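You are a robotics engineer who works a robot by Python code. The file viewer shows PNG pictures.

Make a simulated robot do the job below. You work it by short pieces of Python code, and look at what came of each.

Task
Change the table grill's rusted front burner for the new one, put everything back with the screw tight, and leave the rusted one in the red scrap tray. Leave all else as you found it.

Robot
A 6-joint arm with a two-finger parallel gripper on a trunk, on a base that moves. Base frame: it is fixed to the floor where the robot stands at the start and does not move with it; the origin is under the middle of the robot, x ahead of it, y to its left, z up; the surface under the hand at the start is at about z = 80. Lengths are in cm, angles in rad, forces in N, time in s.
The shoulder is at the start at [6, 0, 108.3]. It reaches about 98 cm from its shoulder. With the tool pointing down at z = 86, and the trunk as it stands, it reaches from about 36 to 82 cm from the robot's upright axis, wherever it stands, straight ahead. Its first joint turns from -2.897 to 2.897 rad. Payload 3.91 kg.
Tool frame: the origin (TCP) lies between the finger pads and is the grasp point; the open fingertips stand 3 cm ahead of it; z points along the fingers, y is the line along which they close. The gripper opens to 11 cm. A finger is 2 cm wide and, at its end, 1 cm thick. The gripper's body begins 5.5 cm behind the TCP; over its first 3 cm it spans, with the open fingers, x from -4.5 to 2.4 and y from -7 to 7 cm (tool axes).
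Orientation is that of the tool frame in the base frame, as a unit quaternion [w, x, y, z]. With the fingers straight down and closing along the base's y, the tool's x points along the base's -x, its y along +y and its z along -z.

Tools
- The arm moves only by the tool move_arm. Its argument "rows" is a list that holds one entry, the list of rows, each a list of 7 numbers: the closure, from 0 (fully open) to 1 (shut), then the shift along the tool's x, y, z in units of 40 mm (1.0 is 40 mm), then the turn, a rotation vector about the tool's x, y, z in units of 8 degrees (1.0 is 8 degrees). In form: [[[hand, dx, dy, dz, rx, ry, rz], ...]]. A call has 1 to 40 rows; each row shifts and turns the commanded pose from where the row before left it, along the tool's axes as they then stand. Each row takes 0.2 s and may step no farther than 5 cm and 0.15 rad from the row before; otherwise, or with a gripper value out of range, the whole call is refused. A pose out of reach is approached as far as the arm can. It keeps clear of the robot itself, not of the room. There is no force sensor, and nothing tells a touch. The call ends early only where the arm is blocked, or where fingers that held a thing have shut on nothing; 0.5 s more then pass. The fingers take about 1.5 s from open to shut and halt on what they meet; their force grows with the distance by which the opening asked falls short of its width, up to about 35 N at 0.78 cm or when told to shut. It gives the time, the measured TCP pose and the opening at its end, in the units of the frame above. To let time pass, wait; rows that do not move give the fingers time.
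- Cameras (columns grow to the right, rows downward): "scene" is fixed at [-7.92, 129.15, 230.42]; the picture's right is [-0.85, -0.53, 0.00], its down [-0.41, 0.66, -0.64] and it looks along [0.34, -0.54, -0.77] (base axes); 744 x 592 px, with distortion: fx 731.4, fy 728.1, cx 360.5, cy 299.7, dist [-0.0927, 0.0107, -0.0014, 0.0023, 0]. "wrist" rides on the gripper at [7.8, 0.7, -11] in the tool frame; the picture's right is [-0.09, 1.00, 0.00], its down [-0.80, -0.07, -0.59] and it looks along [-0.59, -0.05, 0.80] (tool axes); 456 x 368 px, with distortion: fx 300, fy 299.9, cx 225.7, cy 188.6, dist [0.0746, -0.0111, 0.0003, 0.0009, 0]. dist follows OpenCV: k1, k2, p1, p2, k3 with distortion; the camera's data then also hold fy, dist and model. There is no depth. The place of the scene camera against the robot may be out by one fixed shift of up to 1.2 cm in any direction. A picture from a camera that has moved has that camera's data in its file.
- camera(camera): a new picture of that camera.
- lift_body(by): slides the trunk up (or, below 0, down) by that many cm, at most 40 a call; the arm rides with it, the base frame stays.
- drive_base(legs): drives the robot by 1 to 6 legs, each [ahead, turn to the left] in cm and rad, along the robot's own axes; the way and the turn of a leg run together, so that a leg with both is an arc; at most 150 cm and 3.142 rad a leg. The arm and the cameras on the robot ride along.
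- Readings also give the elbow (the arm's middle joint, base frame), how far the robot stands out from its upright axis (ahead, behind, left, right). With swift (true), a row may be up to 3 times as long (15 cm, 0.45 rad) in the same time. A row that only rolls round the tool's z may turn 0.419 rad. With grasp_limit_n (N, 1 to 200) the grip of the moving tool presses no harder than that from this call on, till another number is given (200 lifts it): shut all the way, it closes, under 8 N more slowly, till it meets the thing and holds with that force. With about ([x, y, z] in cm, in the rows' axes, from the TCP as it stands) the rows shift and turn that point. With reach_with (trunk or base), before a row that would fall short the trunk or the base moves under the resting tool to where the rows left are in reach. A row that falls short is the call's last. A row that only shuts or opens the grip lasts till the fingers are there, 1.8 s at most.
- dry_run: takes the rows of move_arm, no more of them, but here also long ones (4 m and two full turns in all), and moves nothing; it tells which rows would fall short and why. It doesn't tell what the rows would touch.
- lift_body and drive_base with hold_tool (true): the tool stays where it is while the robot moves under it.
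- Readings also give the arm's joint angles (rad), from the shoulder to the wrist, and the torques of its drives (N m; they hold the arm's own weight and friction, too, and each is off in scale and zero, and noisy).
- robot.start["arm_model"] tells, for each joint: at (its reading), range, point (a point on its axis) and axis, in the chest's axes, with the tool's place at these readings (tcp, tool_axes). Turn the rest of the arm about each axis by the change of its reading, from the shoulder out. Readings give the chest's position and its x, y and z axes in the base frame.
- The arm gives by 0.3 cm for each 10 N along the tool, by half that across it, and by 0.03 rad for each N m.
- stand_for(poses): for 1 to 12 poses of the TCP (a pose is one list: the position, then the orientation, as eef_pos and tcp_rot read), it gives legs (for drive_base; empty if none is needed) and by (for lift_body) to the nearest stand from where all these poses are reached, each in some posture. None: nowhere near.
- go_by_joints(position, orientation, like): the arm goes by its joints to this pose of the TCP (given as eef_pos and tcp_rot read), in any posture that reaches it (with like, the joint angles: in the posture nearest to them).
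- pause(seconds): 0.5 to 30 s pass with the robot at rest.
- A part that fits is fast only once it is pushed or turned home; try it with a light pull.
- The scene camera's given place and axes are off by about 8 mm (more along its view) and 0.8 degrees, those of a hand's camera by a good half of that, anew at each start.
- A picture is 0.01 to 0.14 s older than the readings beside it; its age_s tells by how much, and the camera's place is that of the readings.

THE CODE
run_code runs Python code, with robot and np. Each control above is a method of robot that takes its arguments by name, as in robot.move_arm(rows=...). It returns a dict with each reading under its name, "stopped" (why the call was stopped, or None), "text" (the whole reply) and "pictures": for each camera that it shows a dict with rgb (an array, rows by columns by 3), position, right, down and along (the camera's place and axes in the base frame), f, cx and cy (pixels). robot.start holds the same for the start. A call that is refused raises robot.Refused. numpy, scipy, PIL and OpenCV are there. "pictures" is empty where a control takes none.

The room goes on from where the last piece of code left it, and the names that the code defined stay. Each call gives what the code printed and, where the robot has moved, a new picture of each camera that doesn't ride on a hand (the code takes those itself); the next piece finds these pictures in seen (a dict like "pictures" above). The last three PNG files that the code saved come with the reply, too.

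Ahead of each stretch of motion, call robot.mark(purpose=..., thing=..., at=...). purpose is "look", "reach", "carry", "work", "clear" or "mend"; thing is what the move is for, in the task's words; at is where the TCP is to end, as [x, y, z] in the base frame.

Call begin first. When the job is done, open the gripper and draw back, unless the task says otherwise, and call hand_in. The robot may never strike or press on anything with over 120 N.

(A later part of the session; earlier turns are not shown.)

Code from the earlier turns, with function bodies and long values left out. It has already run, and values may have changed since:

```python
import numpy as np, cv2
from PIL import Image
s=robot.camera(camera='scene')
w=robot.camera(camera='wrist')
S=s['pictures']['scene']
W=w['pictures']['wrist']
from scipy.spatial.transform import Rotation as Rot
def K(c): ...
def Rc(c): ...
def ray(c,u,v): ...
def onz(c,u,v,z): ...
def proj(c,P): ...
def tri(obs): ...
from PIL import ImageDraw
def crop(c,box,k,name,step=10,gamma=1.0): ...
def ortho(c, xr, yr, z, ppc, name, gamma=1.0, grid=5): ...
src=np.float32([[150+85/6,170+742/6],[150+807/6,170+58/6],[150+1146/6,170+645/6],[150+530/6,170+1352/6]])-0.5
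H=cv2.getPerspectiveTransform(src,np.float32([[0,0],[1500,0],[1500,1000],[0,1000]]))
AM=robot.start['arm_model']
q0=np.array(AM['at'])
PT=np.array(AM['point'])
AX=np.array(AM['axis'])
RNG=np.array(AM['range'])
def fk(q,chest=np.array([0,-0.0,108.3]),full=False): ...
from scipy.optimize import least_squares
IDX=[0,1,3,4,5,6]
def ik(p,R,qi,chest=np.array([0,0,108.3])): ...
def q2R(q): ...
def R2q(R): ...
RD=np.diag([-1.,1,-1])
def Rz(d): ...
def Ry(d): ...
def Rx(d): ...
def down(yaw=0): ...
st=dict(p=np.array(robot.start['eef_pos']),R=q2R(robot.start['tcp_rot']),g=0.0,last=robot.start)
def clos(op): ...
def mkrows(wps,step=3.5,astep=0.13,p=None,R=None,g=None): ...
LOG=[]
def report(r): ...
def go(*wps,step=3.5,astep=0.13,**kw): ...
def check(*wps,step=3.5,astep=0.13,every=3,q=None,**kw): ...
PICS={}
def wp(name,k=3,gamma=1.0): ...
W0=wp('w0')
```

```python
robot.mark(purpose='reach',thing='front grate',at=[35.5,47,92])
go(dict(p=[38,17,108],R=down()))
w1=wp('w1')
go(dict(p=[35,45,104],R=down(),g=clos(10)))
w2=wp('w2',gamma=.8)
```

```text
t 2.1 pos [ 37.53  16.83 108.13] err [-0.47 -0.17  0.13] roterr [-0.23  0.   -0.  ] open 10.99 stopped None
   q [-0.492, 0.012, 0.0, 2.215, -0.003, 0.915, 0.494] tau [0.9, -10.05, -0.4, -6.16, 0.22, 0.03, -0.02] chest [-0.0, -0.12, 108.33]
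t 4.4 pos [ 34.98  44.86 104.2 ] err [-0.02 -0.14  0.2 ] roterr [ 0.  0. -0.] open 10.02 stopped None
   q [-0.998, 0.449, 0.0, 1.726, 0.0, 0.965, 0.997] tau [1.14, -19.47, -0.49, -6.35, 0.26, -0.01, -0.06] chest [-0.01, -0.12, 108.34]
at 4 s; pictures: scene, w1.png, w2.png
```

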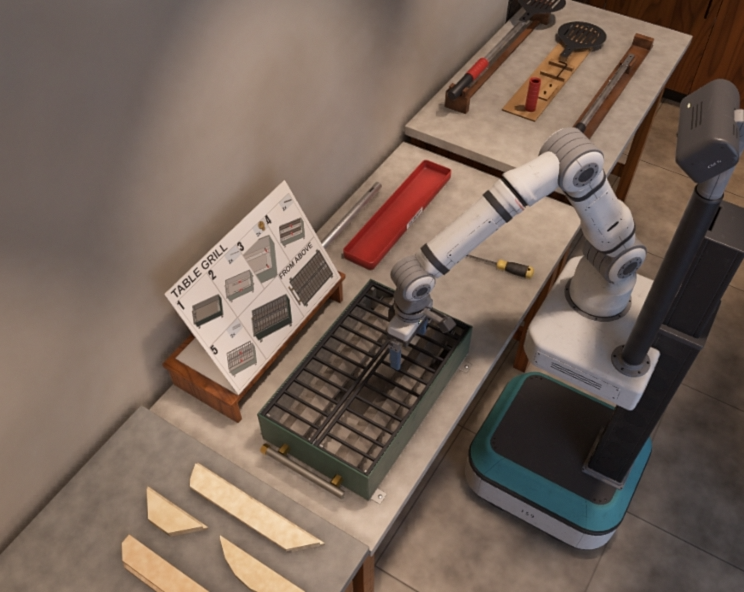

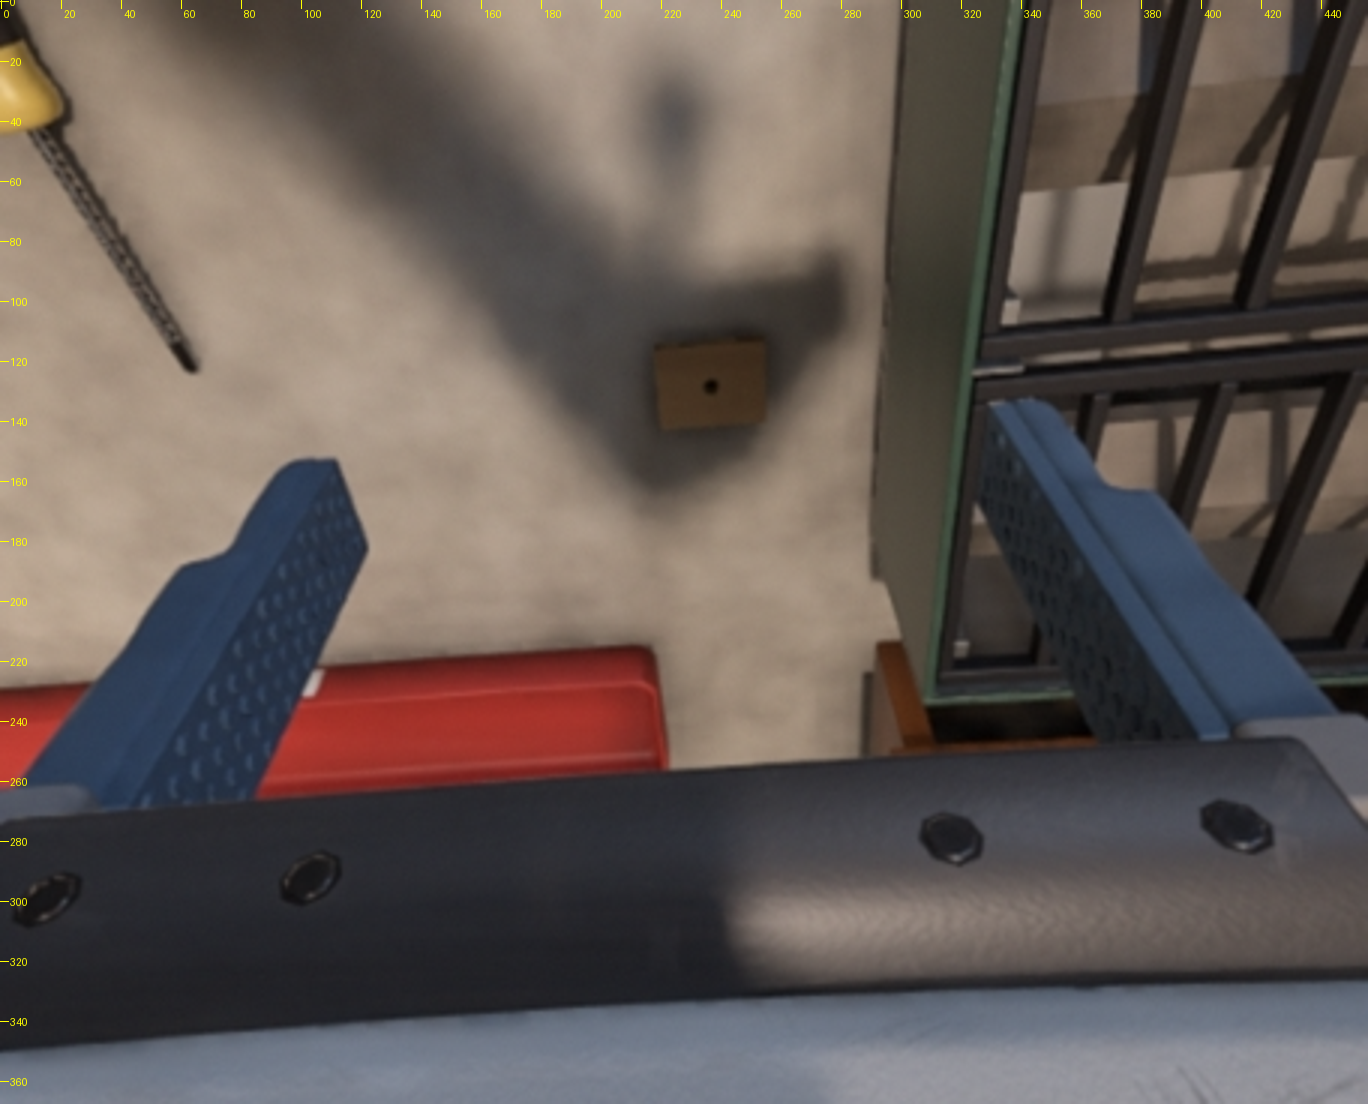

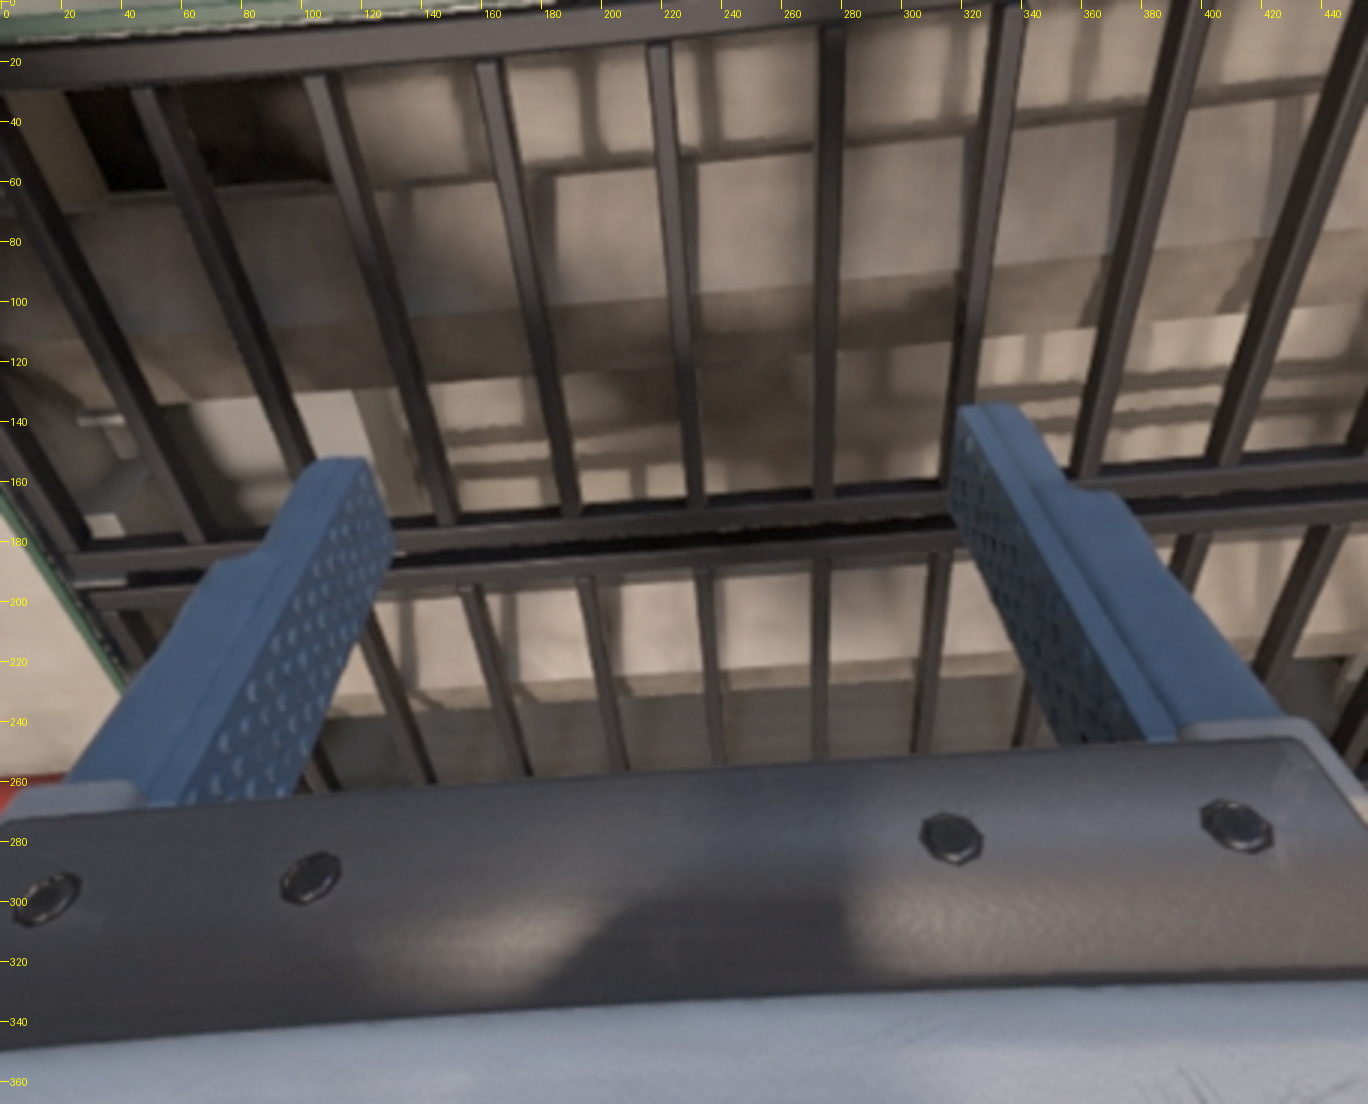

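```python
for p,R,r in LOG: print(p, r['eef_pos'], fk(r['joint angles'],np.array(r['chest position']))[0], r['robot x, y, heading'])
for c in (W0,w1,w2): print(c['position'], c['tR'].T@(c['position']-c['tp']), c['tR'].T@c['along'])
print('div',tri([(w1,340.5,122.3),(w2,41.5,193)]))
print('pin',tri([(w1,336,103),(w2,34,174)]))
print('bar1',tri([(w1,373.5,106.5),(w2,65,180.5)]))
print('hole',tri([(W0,429.5,3),(w1,236.5,128.3)]))
print('corner',tri([(W0,400,27),(w1,220,142.7)]))
print('tip',tri([(W0,215,3),(w1,64,123)]))
ortho(w2,(25,50),(20,65),90,30,'o2.png',gamma=.7)
ortho(w1,(28,60),(10,40),90,30,'o1.png',gamma=.7)
```

```text
[ 38.  17. 108.] [37.53, 16.83, 108.13] [ 37.63  16.78 108.22] [-0.19, -0.42, -0.002]
[ 35.  45. 104.] [34.98, 44.86, 104.2] [ 34.92  44.75 104.35] [-0.19, -0.42, -0.002]
[ 41.88  -4.26 120.42] [  7.8    0.59 -11.11] [-0.59 -0.05  0.81]
[ 29.86  17.67 119.13] [  7.67   0.8  -11.  ] [-0.59 -0.05  0.8 ]
[ 27.31  45.44 115.32] [  7.67   0.58 -11.12] [-0.59 -0.05  0.81]
div (array([42.68, 27.17, 92.84]), [0.08486934245348496, 0.08486934245348522])
pin (array([41.12, 26.79, 92.  ]), [0.0791092297778618, 0.0791092297778496])
bar1 (array([41.46, 29.82, 92.87]), [0.11224137194972272, 0.11224137194969853])
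hole (array([47.95, 17.47, 80.77]), [0.041671567871427485, 0.04167156787140889])
corner (array([49.92, 14.98, 80.83]), [0.045266245373648796, 0.045266245373669696])
tip (array([45.49, -5.82, 80.47]), [0.009731886073519257, 0.009731886073520128])
at 4 s; pictures: o2.png, o1.png
```

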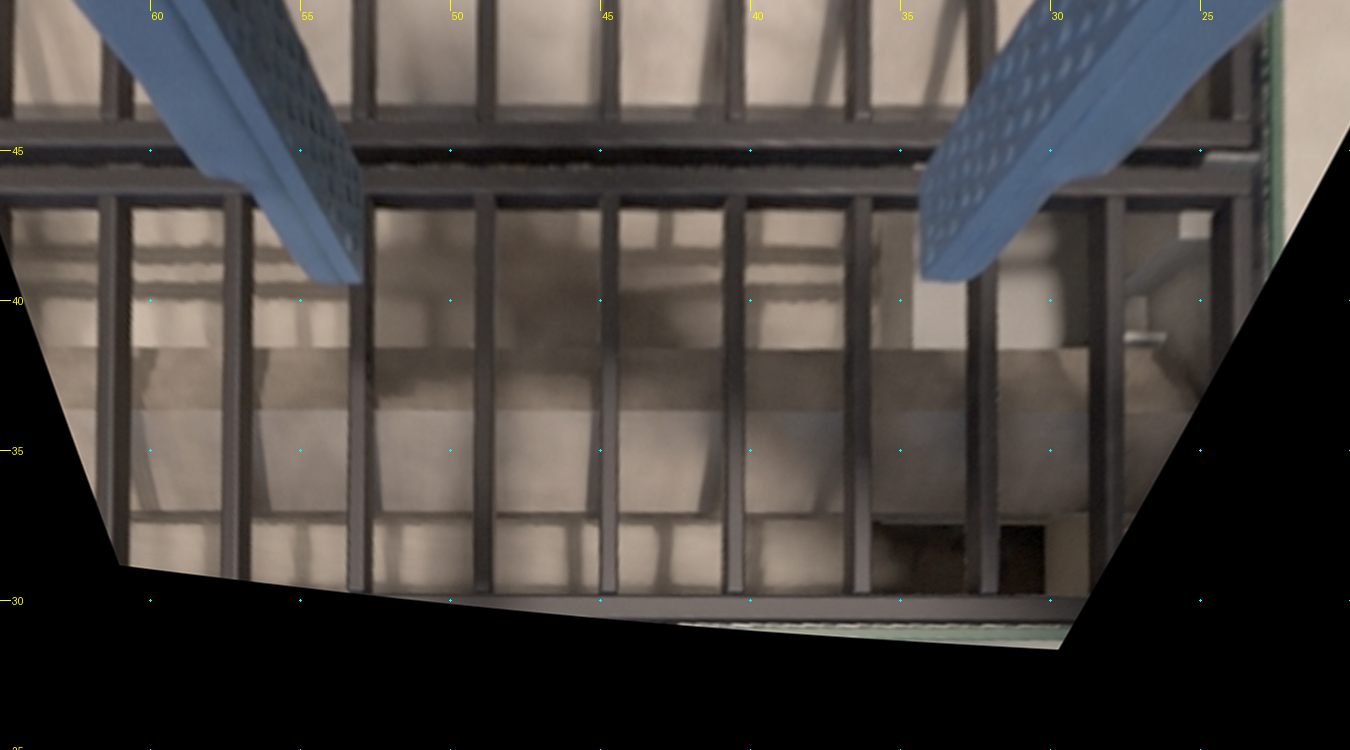

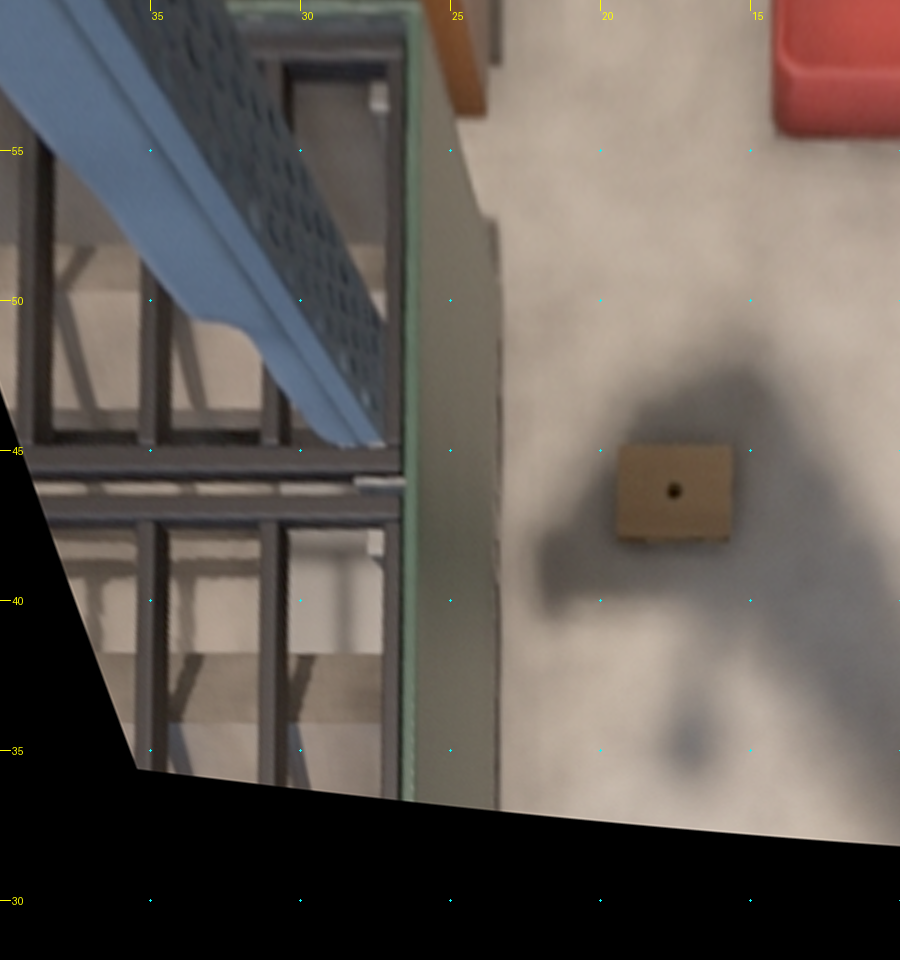

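```python
Rs=[c['tR'].T@Rc(c) for c in (W0,w1,w2)]
RCT=Rot.from_matrix(Rs).mean().as_matrix(); PCT=np.array([7.8,0.7,-11.])
print(np.round(RCT,4).tolist())
def toolcam(P=None,R=None):
    P=PCT if P is None else P; R=RCT if R is None else R
    c=dict(W0); c['position']=P; c['right'],c['down'],c['along']=R.T; return c
TC=toolcam()
for y in (-5.5,5.5):
    print(proj(TC,[[1,y,3],[-1,y,3],[1,y,-2],[-1,y,-2]]).tolist())
crop(w1,(30,130,150,280),8,'a.png',gamma=.6); crop(w1,(310,115,430,265),8,'b.png',gamma=.6)
ortho(w2,(25,50),(20,65),92.9,30,'o2.png',gamma=.7)
```

```text
[[-0.0875, -0.8015, -0.5915], [0.9962, -0.0714, -0.0506], [-0.0017, -0.5937, 0.8047]]
[[116.85396549413191, 141.6384439230955], [127.98478395142456, 173.93182257960234], [78.42671789935056, 203.09171402039388], [96.475069387876, 239.94185581435934]]
[[333.88105121754745, 123.91903476277082], [328.9304116338483, 158.7375494158623], [374.3192703618273, 182.09815252073676], [364.1181988606666, 222.78254864696487]]
at 4 s; pictures: a.png, b.png, o2.png
```

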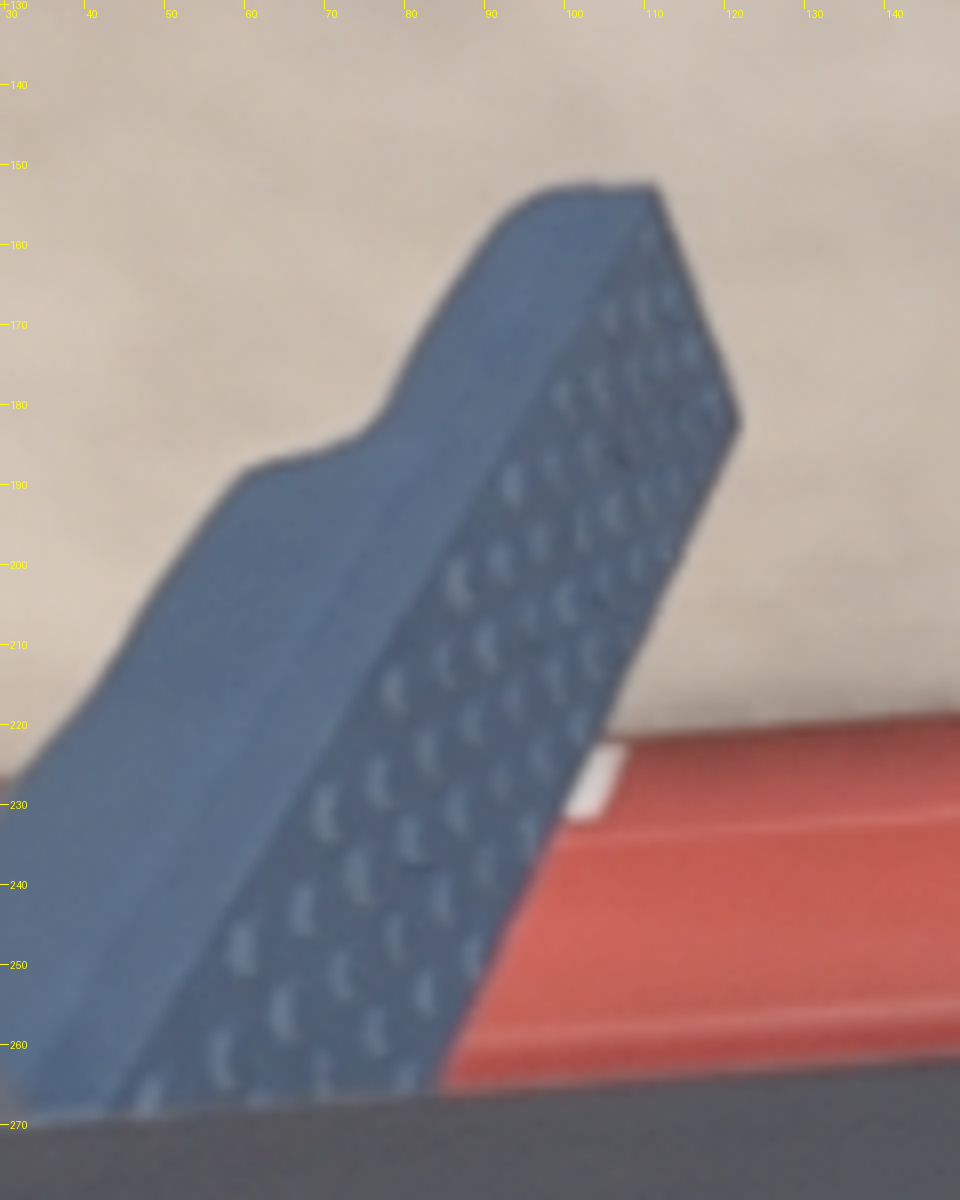

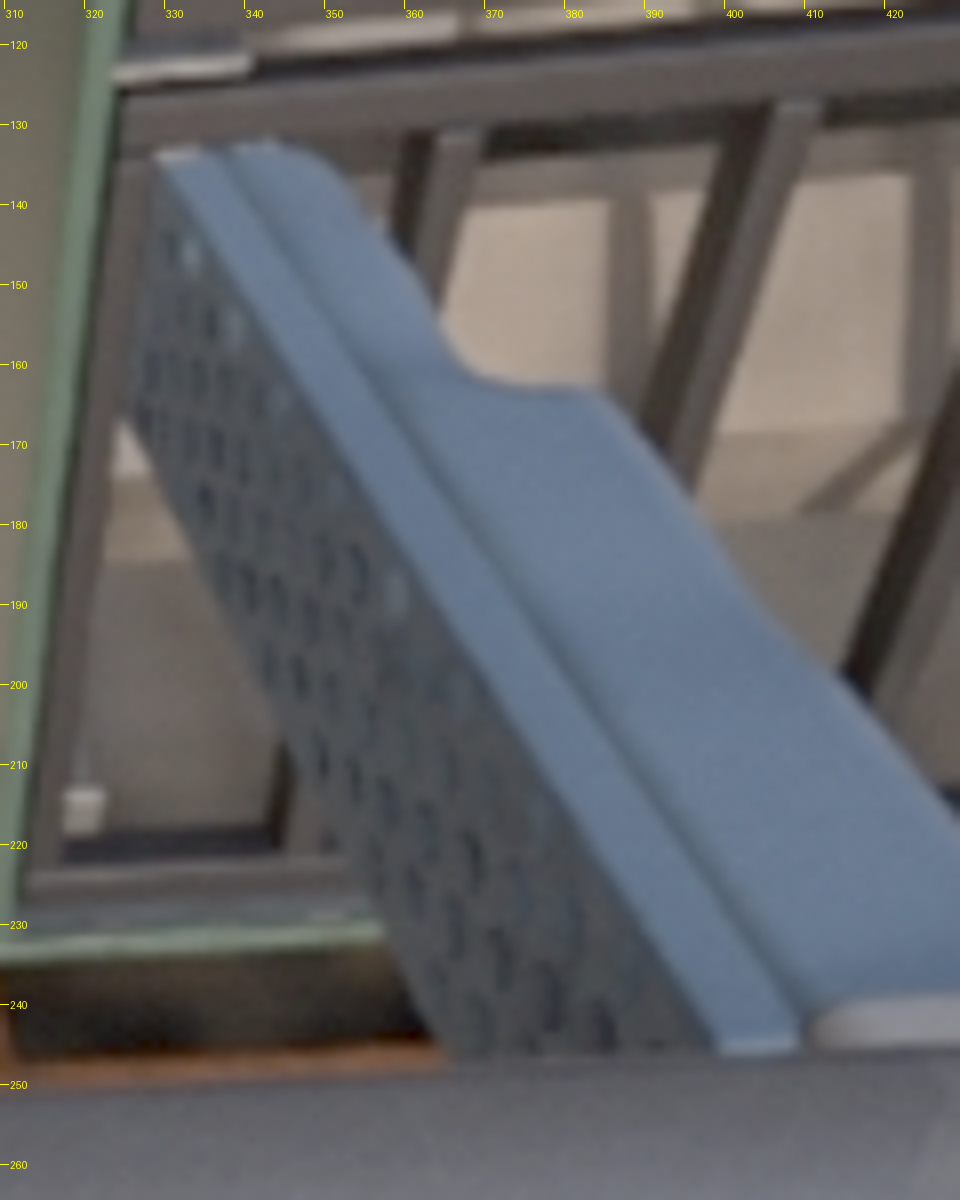

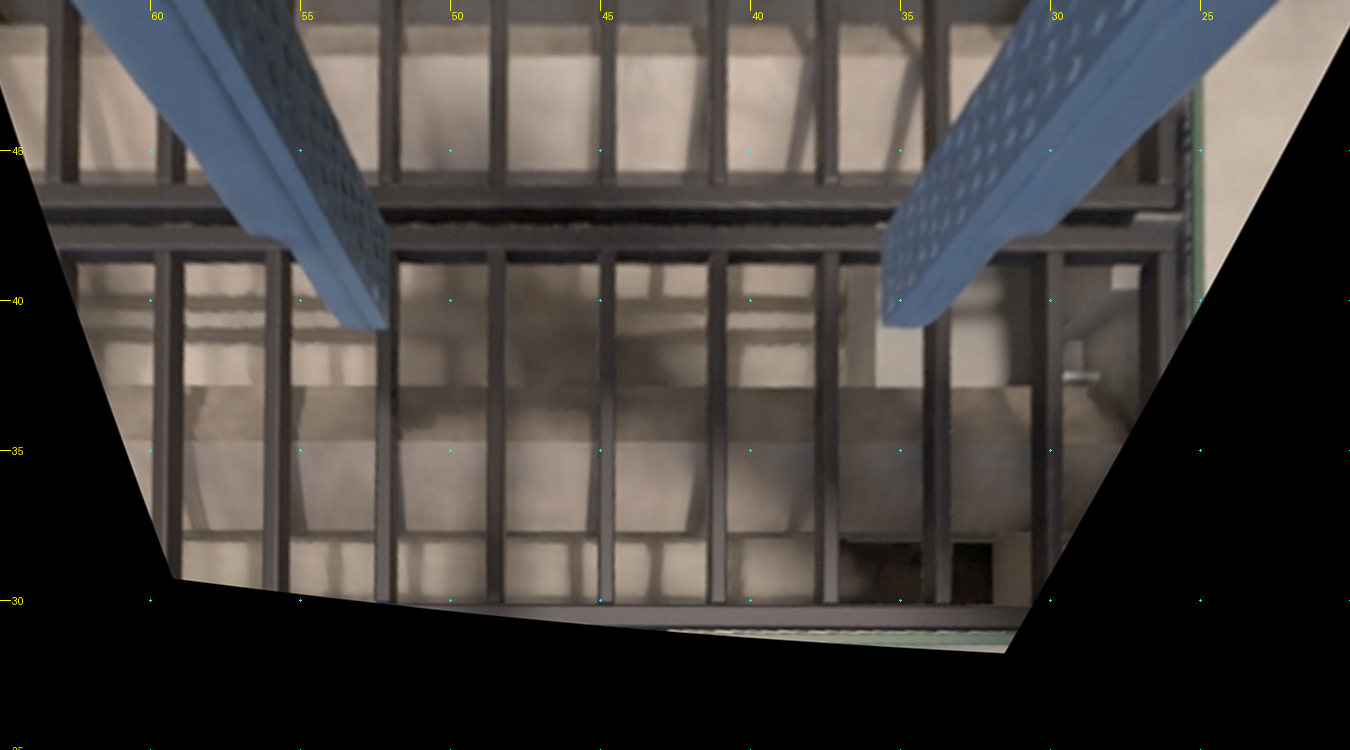

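```python
S2=seen['scene']
crop(S,(335,240,485,350),10,'a.png',gamma=.65)
crop(w1,(200,90,380,250),8,'b.png',gamma=.6)
crop(w2,(0,120,140,230),10,'c.png',gamma=.6)
```

```text
at 4 s; pictures: a.png, b.png, c.png
```

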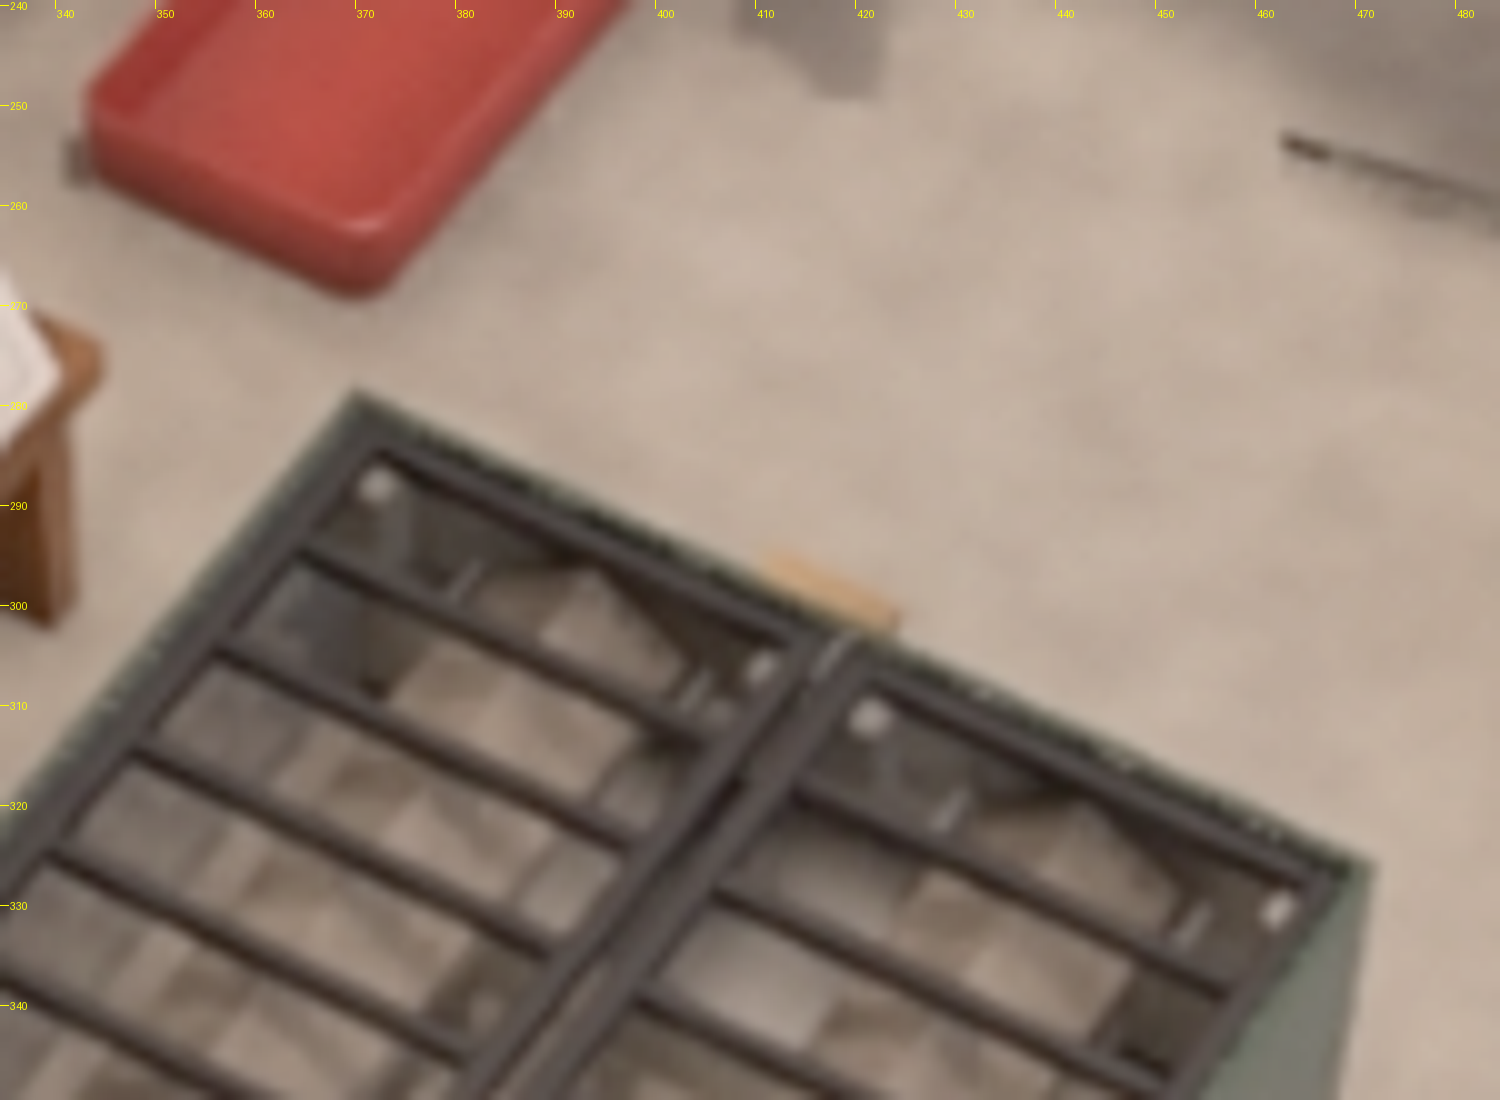

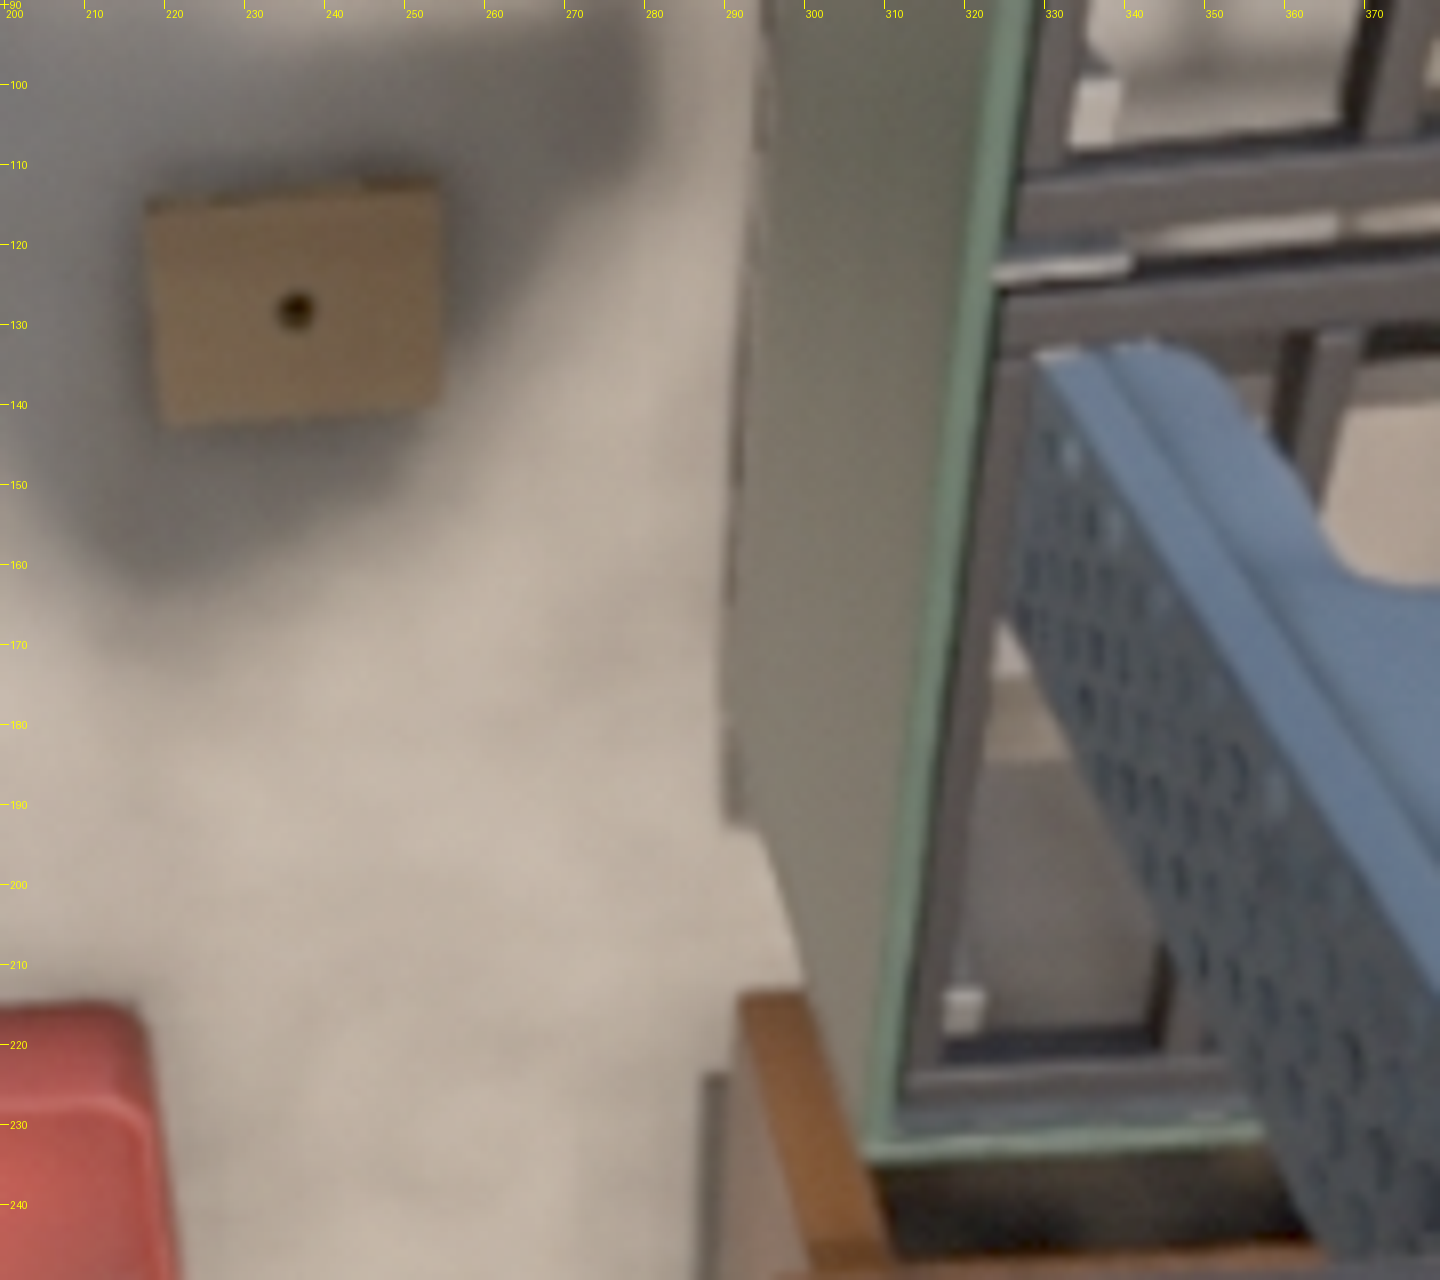

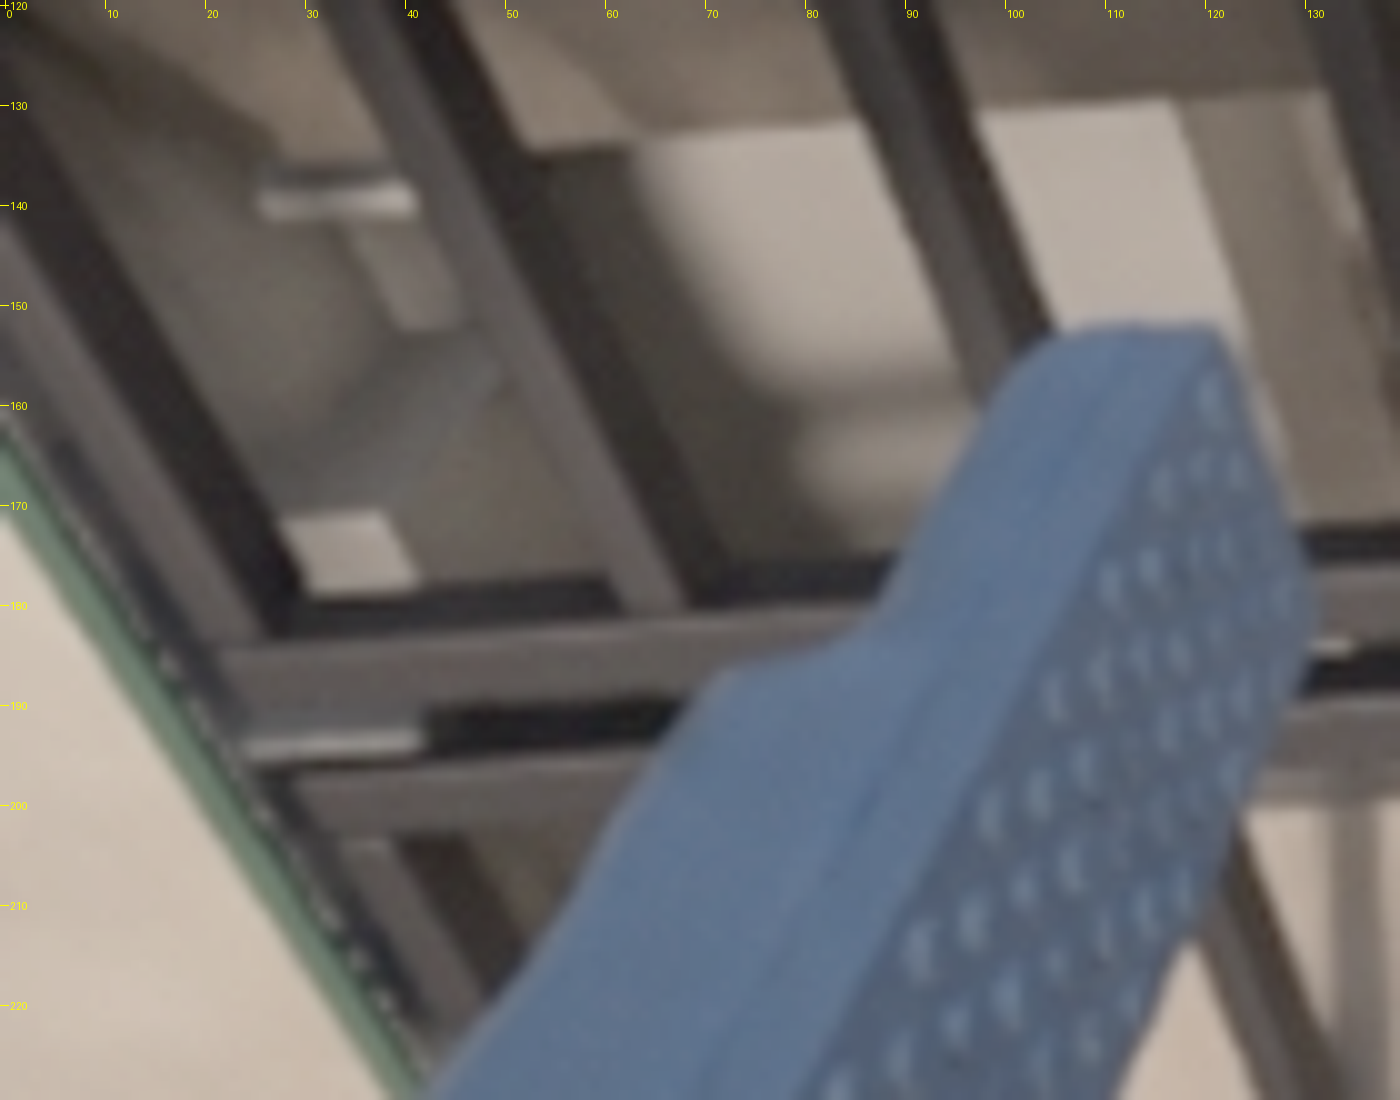

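```python
def toolpose(c):
    R=Rot.from_matrix([c['tR'],Rc(c)@RCT.T]).mean().as_matrix()
    return (c['tp']+np.array(c['position'])-R@PCT)/2,R
OBS={
 'div':[('w1',341,122.2),('w2',41.8,193.4),('S',416,307)],
 'pinc':[('w1',339.7,99.3),('w2',37.7,170.5)],
 'bar1':[('w1',373.3,107.7),('w2',65.2,181)],
 'endb':[('w1',330,111.5),('w2',23.5,184)],
 'hole':[('w0',429.5,3.2),('w1',236.4,128.2)],
 'bc1':[('w0',400,27),('w1',219.7,143),('S',411.7,294)],
 'bc2':[('w1',217.6,116),('S',425,300.3)],
 'sdtip':[('w0',215,3.2),('w1',64,123.3),('S',462.7,253.5)],
 'gbr':[('w1',307.3,235),('S',369.7,278)],
 'lab1':[('w0',229.5,156),('w1',104.5,231.6)],
 'lab2':[('w0',229,148.7),('w1',107.7,222.3)],
 'tg':[('w2',33.2,139.5),('S',429.6,320.3)],
 'ledge_br':[('w1',320,216),('S',372,287.7)],
 'leg':[('w1',291.6,213.5),('S',341.5,300.5)],
 'slot':[('w0',193,239.2),('S',370.7,188.7)],
}
FING=[((1,-1),11,111.3,152.5),((-1,-1),11,122,182.3),((1,1),11,329.3,134.7),((-1,1),11,325.8,166.5),((1,-1),10.02,121,151.7),((-1,-1),10.02,130.8,181.5)]
FEDGE=[((1,-1),11,42.5,268),((-1,-1),11,84.2,266),((1,1),11,399,245.5),((-1,1),11,366,246.5)]
ZFIX={'leg':(80,0.3)}
def pj(c,pos,R,P):
    q=(np.array(P)-pos)@R; a=q[0]/q[2]; b=q[1]/q[2]; r2=a*a+b*b; k1,k2,p1,p2,k3=c['dist']; f=1+k1*r2+k2*r2*r2
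    return np.array([c['f']*(a*f+2*p1*a*b+p2*(r2+2*a*a))+c['cx'],c['fy']*(b*f+p1*(r2+2*b*b)+2*p2*a*b)+c['cy']])
CAL={}
def rv2(v): return Rot.from_rotvec(np.radians(v)).as_matrix()
def ba(verbose=True):
    names=list(OBS); pics=sorted({o[0] for v in OBS.values() for o in v}-{'S'})
    TP={n:toolpose(PICS[n]) for n in pics}; RS0=Rc(S)
    X0=[tri([(S if o[0]=='S' else PICS[o[0]],o[1],o[2]) for o in OBS[n]])[0] for n in names]
    x0=np.r_[np.zeros(12),0.92,3.0,np.zeros(6*len(pics)),np.ravel(X0)]
    def f(x,show=False):
        pw=PCT+x[:3]; Rw=rv2(x[3:6])@RCT; ps=S['position']+x[6:9]; Rs=rv2(x[9:12])@RS0; hw,tz=x[12:14]
        d=x[14:14+6*len(pics)].reshape(-1,6); X=x[14+6*len(pics):].reshape(-1,3)
        res=[x[:3]/.3,x[3:6]/.35,x[6:9]/1.0,x[9:12]/.6,[(hw-.95)/.08,(tz-2.97)/.06],d[:,:3].ravel()/.06,d[:,3:].ravel()/.08]
        C={n:(TP[n][0]+d[i,:3]+rv2(d[i,3:])@TP[n][1]@pw,rv2(d[i,3:])@TP[n][1]@Rw) for i,n in enumerate(pics)}; C['S']=(ps,Rs)
        for n,P in zip(names,X):
            rr=[pj(S if o[0]=='S' else W0,*C[o[0]],P)-o[1:3] for o in OBS[n]]
            res+=[r/.5 for r in rr]
            if n in ZFIX: res.append([(P[2]-ZFIX[n][0])/ZFIX[n][1]])
            if show: print(n,P,np.round([np.linalg.norm(r) for r in rr],1))
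        for (sx,sy),op,u,v in FING: res.append((pj(W0,pw,Rw,[sx*hw,sy*op/2,tz])-[u,v])/.6)
        for (sx,sy),op,u,v in FEDGE:
            a=pj(W0,pw,Rw,[sx*hw,sy*op/2,-3]);b=pj(W0,pw,Rw,[sx*hw,sy*op/2,-5]);t=(b-a)/np.linalg.norm(b-a);e=np.array([u,v])-a
            res.append([(t[0]*e[1]-t[1]*e[0])/1.5])
        if show: print('fing',np.concatenate(res[-len(FING)-len(FEDGE):]))
        return np.concatenate(res)
    r=least_squares(f,x0,loss='soft_l1',f_scale=2.); x=r.x
    if verbose: f(x,True)
    sd=np.sqrt(np.diag(np.linalg.inv(r.jac.T@r.jac)))
    print('wrist',x[:6],'+-',sd[:6],'scene',x[6:12],'finger',x[12:14])
    CAL.update(pw=PCT+x[:3],Rw=rv2(x[3:6])@RCT,ps=S['position']+x[6:9],Rs=rv2(x[9:12])@RS0,X=dict(zip(names,x[14+6*len(pics):].reshape(-1,3))),SD=dict(zip(names,sd[14+6*len(pics):].reshape(-1,3))),d=dict(zip(pics,x[14:14+6*len(pics)].reshape(-1,6))))
def cw(n):
    c=dict(PICS[n]); p,R=toolpose(c)
    if n in CAL['d']: d=CAL['d'][n]; p=p+d[:3]; R=rv2(d[3:])@R
    c['position']=p+R@CAL['pw']; c['right'],c['down'],c['along']=(R@CAL['Rw']).T; c['ep'],c['eR']=p,R; return c
def cs(s):
    c=dict(s); c['position']=CAL['ps']; c['right'],c['down'],c['along']=CAL['Rs'].T; return c
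ba()
Sc=cs(S)
for n,(u,v,z) in dict(fl=(368,476,92.9),fr=(472,326,92.9),bl=(257.3,414,92.9),butt=(533,272.7,81.6),neck=(496.5,262.7,81.4),edge1=(540,283,80),edge2=(397,505,80),foot=(380,496,80.2),nb_end=(378,184,81),nb2=(321,245,81),tr1=(343,249,83),tr2=(370,262,83),tr3=(425,159.5,83),back=(350,190,80),stand=(344.5,274,89)).items(): print(n,onz(Sc,u,v,z))
for z in (89,90,91,92): print(z,'apex',onz(Sc,443,319.5,z),'e1',onz(Sc,431.5,321.5,z),'e2',onz(Sc,452.5,328.5,z),'ridge w2',onz(cw('w2'),240,97,z),onz(cw('w2'),240,52,z),onz(cw('w2'),160,126,z))
```

```text
div [42.41 27.59 92.47] [0.1 0.2 0.3]
pinc [40.63 27.53 91.39] [0. 0.]
bar1 [41.27 30.2  92.48] [0. 0.]
endb [41.28 26.47 92.41] [0.2 0.2]
hole [47.83 17.9  80.47] [0. 0.]
bc1 [49.79 15.38 80.59] [0.3 0.2 0.4]
bc2 [45.78 15.49 80.58] [0. 0.]
sdtip [45.35 -5.37 80.14] [0.2 0.1 0.5]
gbr [56.82 25.54 92.76] [0.1 0.2]
lab1 [63.6  -5.22 82.57] [0. 0.]
lab2 [63.51 -5.28 80.51] [0.3 0.4]
tg [38.9  26.51 88.52] [0.  0.1]
ledge_br [55.05 27.19 91.5 ] [0.2 0.4]
leg [65.13 26.39 79.63] [0.2 0.4]
slot [ 80.33 -13.11  82.31] [0.1 0.1]
fing [ 0.11  0.22  0.47 -0.15  0.27 -0.06 -1.13 -0.03 -0.13  0.35  0.62  0.07
 -0.57 -0.86  0.59  0.21]
wrist [ 0.39  0.2   0.4  -0.32 -0.37  0.02] +- [0.06 0.06 0.08 0.19 0.25 0.14] scene [ 0.7  -0.43 -0.62  0.11 -0.7   0.39] finger [0.93 2.94]
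fl [28.57 71.91 92.9 ]
fr [28.1  25.98 92.9 ]
bl [56.69 72.11 92.9 ]
butt [25.11 -7.76 81.6 ]
neck [35.26 -6.09 81.4 ]
edge1 [22.31 -6.73 80.  ]
edge2 [22.94 69.13 80.  ]
foot [27.12 69.35 80.2 ]
nb_end [ 80.37 -17.41  81.  ]
nb2 [80.58 13.29 81.  ]
tr1 [73.31 12.94 83.  ]
tr2 [64.33 13.21 83.  ]
tr3 [ 72.7  -32.99  83.  ]
back [ 86.82 -11.56  80.  ]
stand [64.79 24.99 89.  ]
89 apex [36.06 24.96 89.  ] e1 [38.16 26.98 89.  ] e2 [32.79 26.22 89.  ] ridge w2 [36.25 46.3  89.  ] [32.67 46.51 89.  ] [38.29 38.78 89.  ]
90 apex [35.76 25.69 90.  ] e1 [37.84 27.7  90.  ] e2 [32.5  26.95 90.  ] ridge w2 [35.89 46.28 90.  ] [32.45 46.48 90.  ] [37.85 39.05 90.  ]
91 apex [35.45 26.43 91.  ] e1 [37.52 28.43 91.  ] e2 [32.22 27.67 91.  ] ridge w2 [35.52 46.26 91.  ] [32.22 46.45 91.  ] [37.4  39.31 91.  ]
92 apex [35.14 27.17 92.  ] e1 [37.2  29.15 92.  ] e2 [31.93 28.4  92.  ] ridge w2 [35.16 46.23 92.  ] [31.99 46.41 92.  ] [36.96 39.58 92.  ]
at 4 s; pictures: none, as the robot has not moved
```

```python
def frame(z,x):
    z=np.array(z,float);z/=np.linalg.norm(z);x=np.array(x,float);x-=z*(x@z);x/=np.linalg.norm(x);return np.array([x,np.cross(z,x),z]).T
def pose(p,R): return [float(v) for v in p]+R2q(R)
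sd_dir=Rz(7.5)@Ry(5)@np.array([1,0,0.])
Rup=frame(sd_dir,[0,0,1]); Rdn=frame(sd_dir,[0,0,-1])
base=[pose([35.4,48.8,94.5],down()),pose([35.4,48.8,88],down(90)),pose([35.4,29,101],down()),pose([80.3,4,83],down(-90)),pose([68.5,-10,85],down(90)),pose([47.8,17.9,98],down())]
for nm,R in (('up',Rup),('dn',Rdn)):
    print(nm,robot.stand_for(poses=[pose([27.8,-7.4,81.5],R)])['text'])
    print(nm,robot.stand_for(poses=base+[pose([27.8,-7.4,81.5],R)])['text'])
print(robot.stand_for(poses=base)['text'])
print(robot.stand_for(poses=[pose([30,-7,83],down())])['text'])
for z in (78,82,86):
    print(z,[onz(Sc,u,v,z) for u,v in ((527,335),(540,352),(645,395),(659,352),(583,256))])
crop(S,(455,200,744,560),4,'a.png',step=20,gamma=.7)
```

```text
up legs: [[0.0, -1.571], [-7.5, 0.0], [0.0, 1.571]]
by: 10.0
up legs: [[0.0, 0.785], [10.61, 0.0], [0.0, -0.785]]
by: 10.0
dn legs: []
by: 10.0
dn legs: [[15.0, 0.0], [0.0, -0.262]]
by: 10.0
legs: [[15.0, 0.0]]
by: 10.0
legs: [[-7.5, 0.0]]
by: 0.0
78 [array([18.4 ,  9.97, 78.  ]), array([13.32, 13.26, 78.  ]), array([-14.11,  11.84,  78.  ]), array([-13.01,  -2.77,  78.  ]), array([ 16.27, -24.56,  78.  ])]
82 [array([17.72, 13.1 , 82.  ]), array([12.78, 16.31, 82.  ]), array([-13.93,  14.92,  82.  ]), array([-12.86,   0.7 ,  82.  ]), array([ 15.65, -20.52,  82.  ])]
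86 [array([17.05, 16.23, 86.  ]), array([12.23, 19.35, 86.  ]), array([-13.75,  18.  ,  86.  ]), array([-12.7 ,   4.16,  86.  ]), array([ 15.03, -16.48,  86.  ])]
at 4 s; pictures: scene, a.png
```

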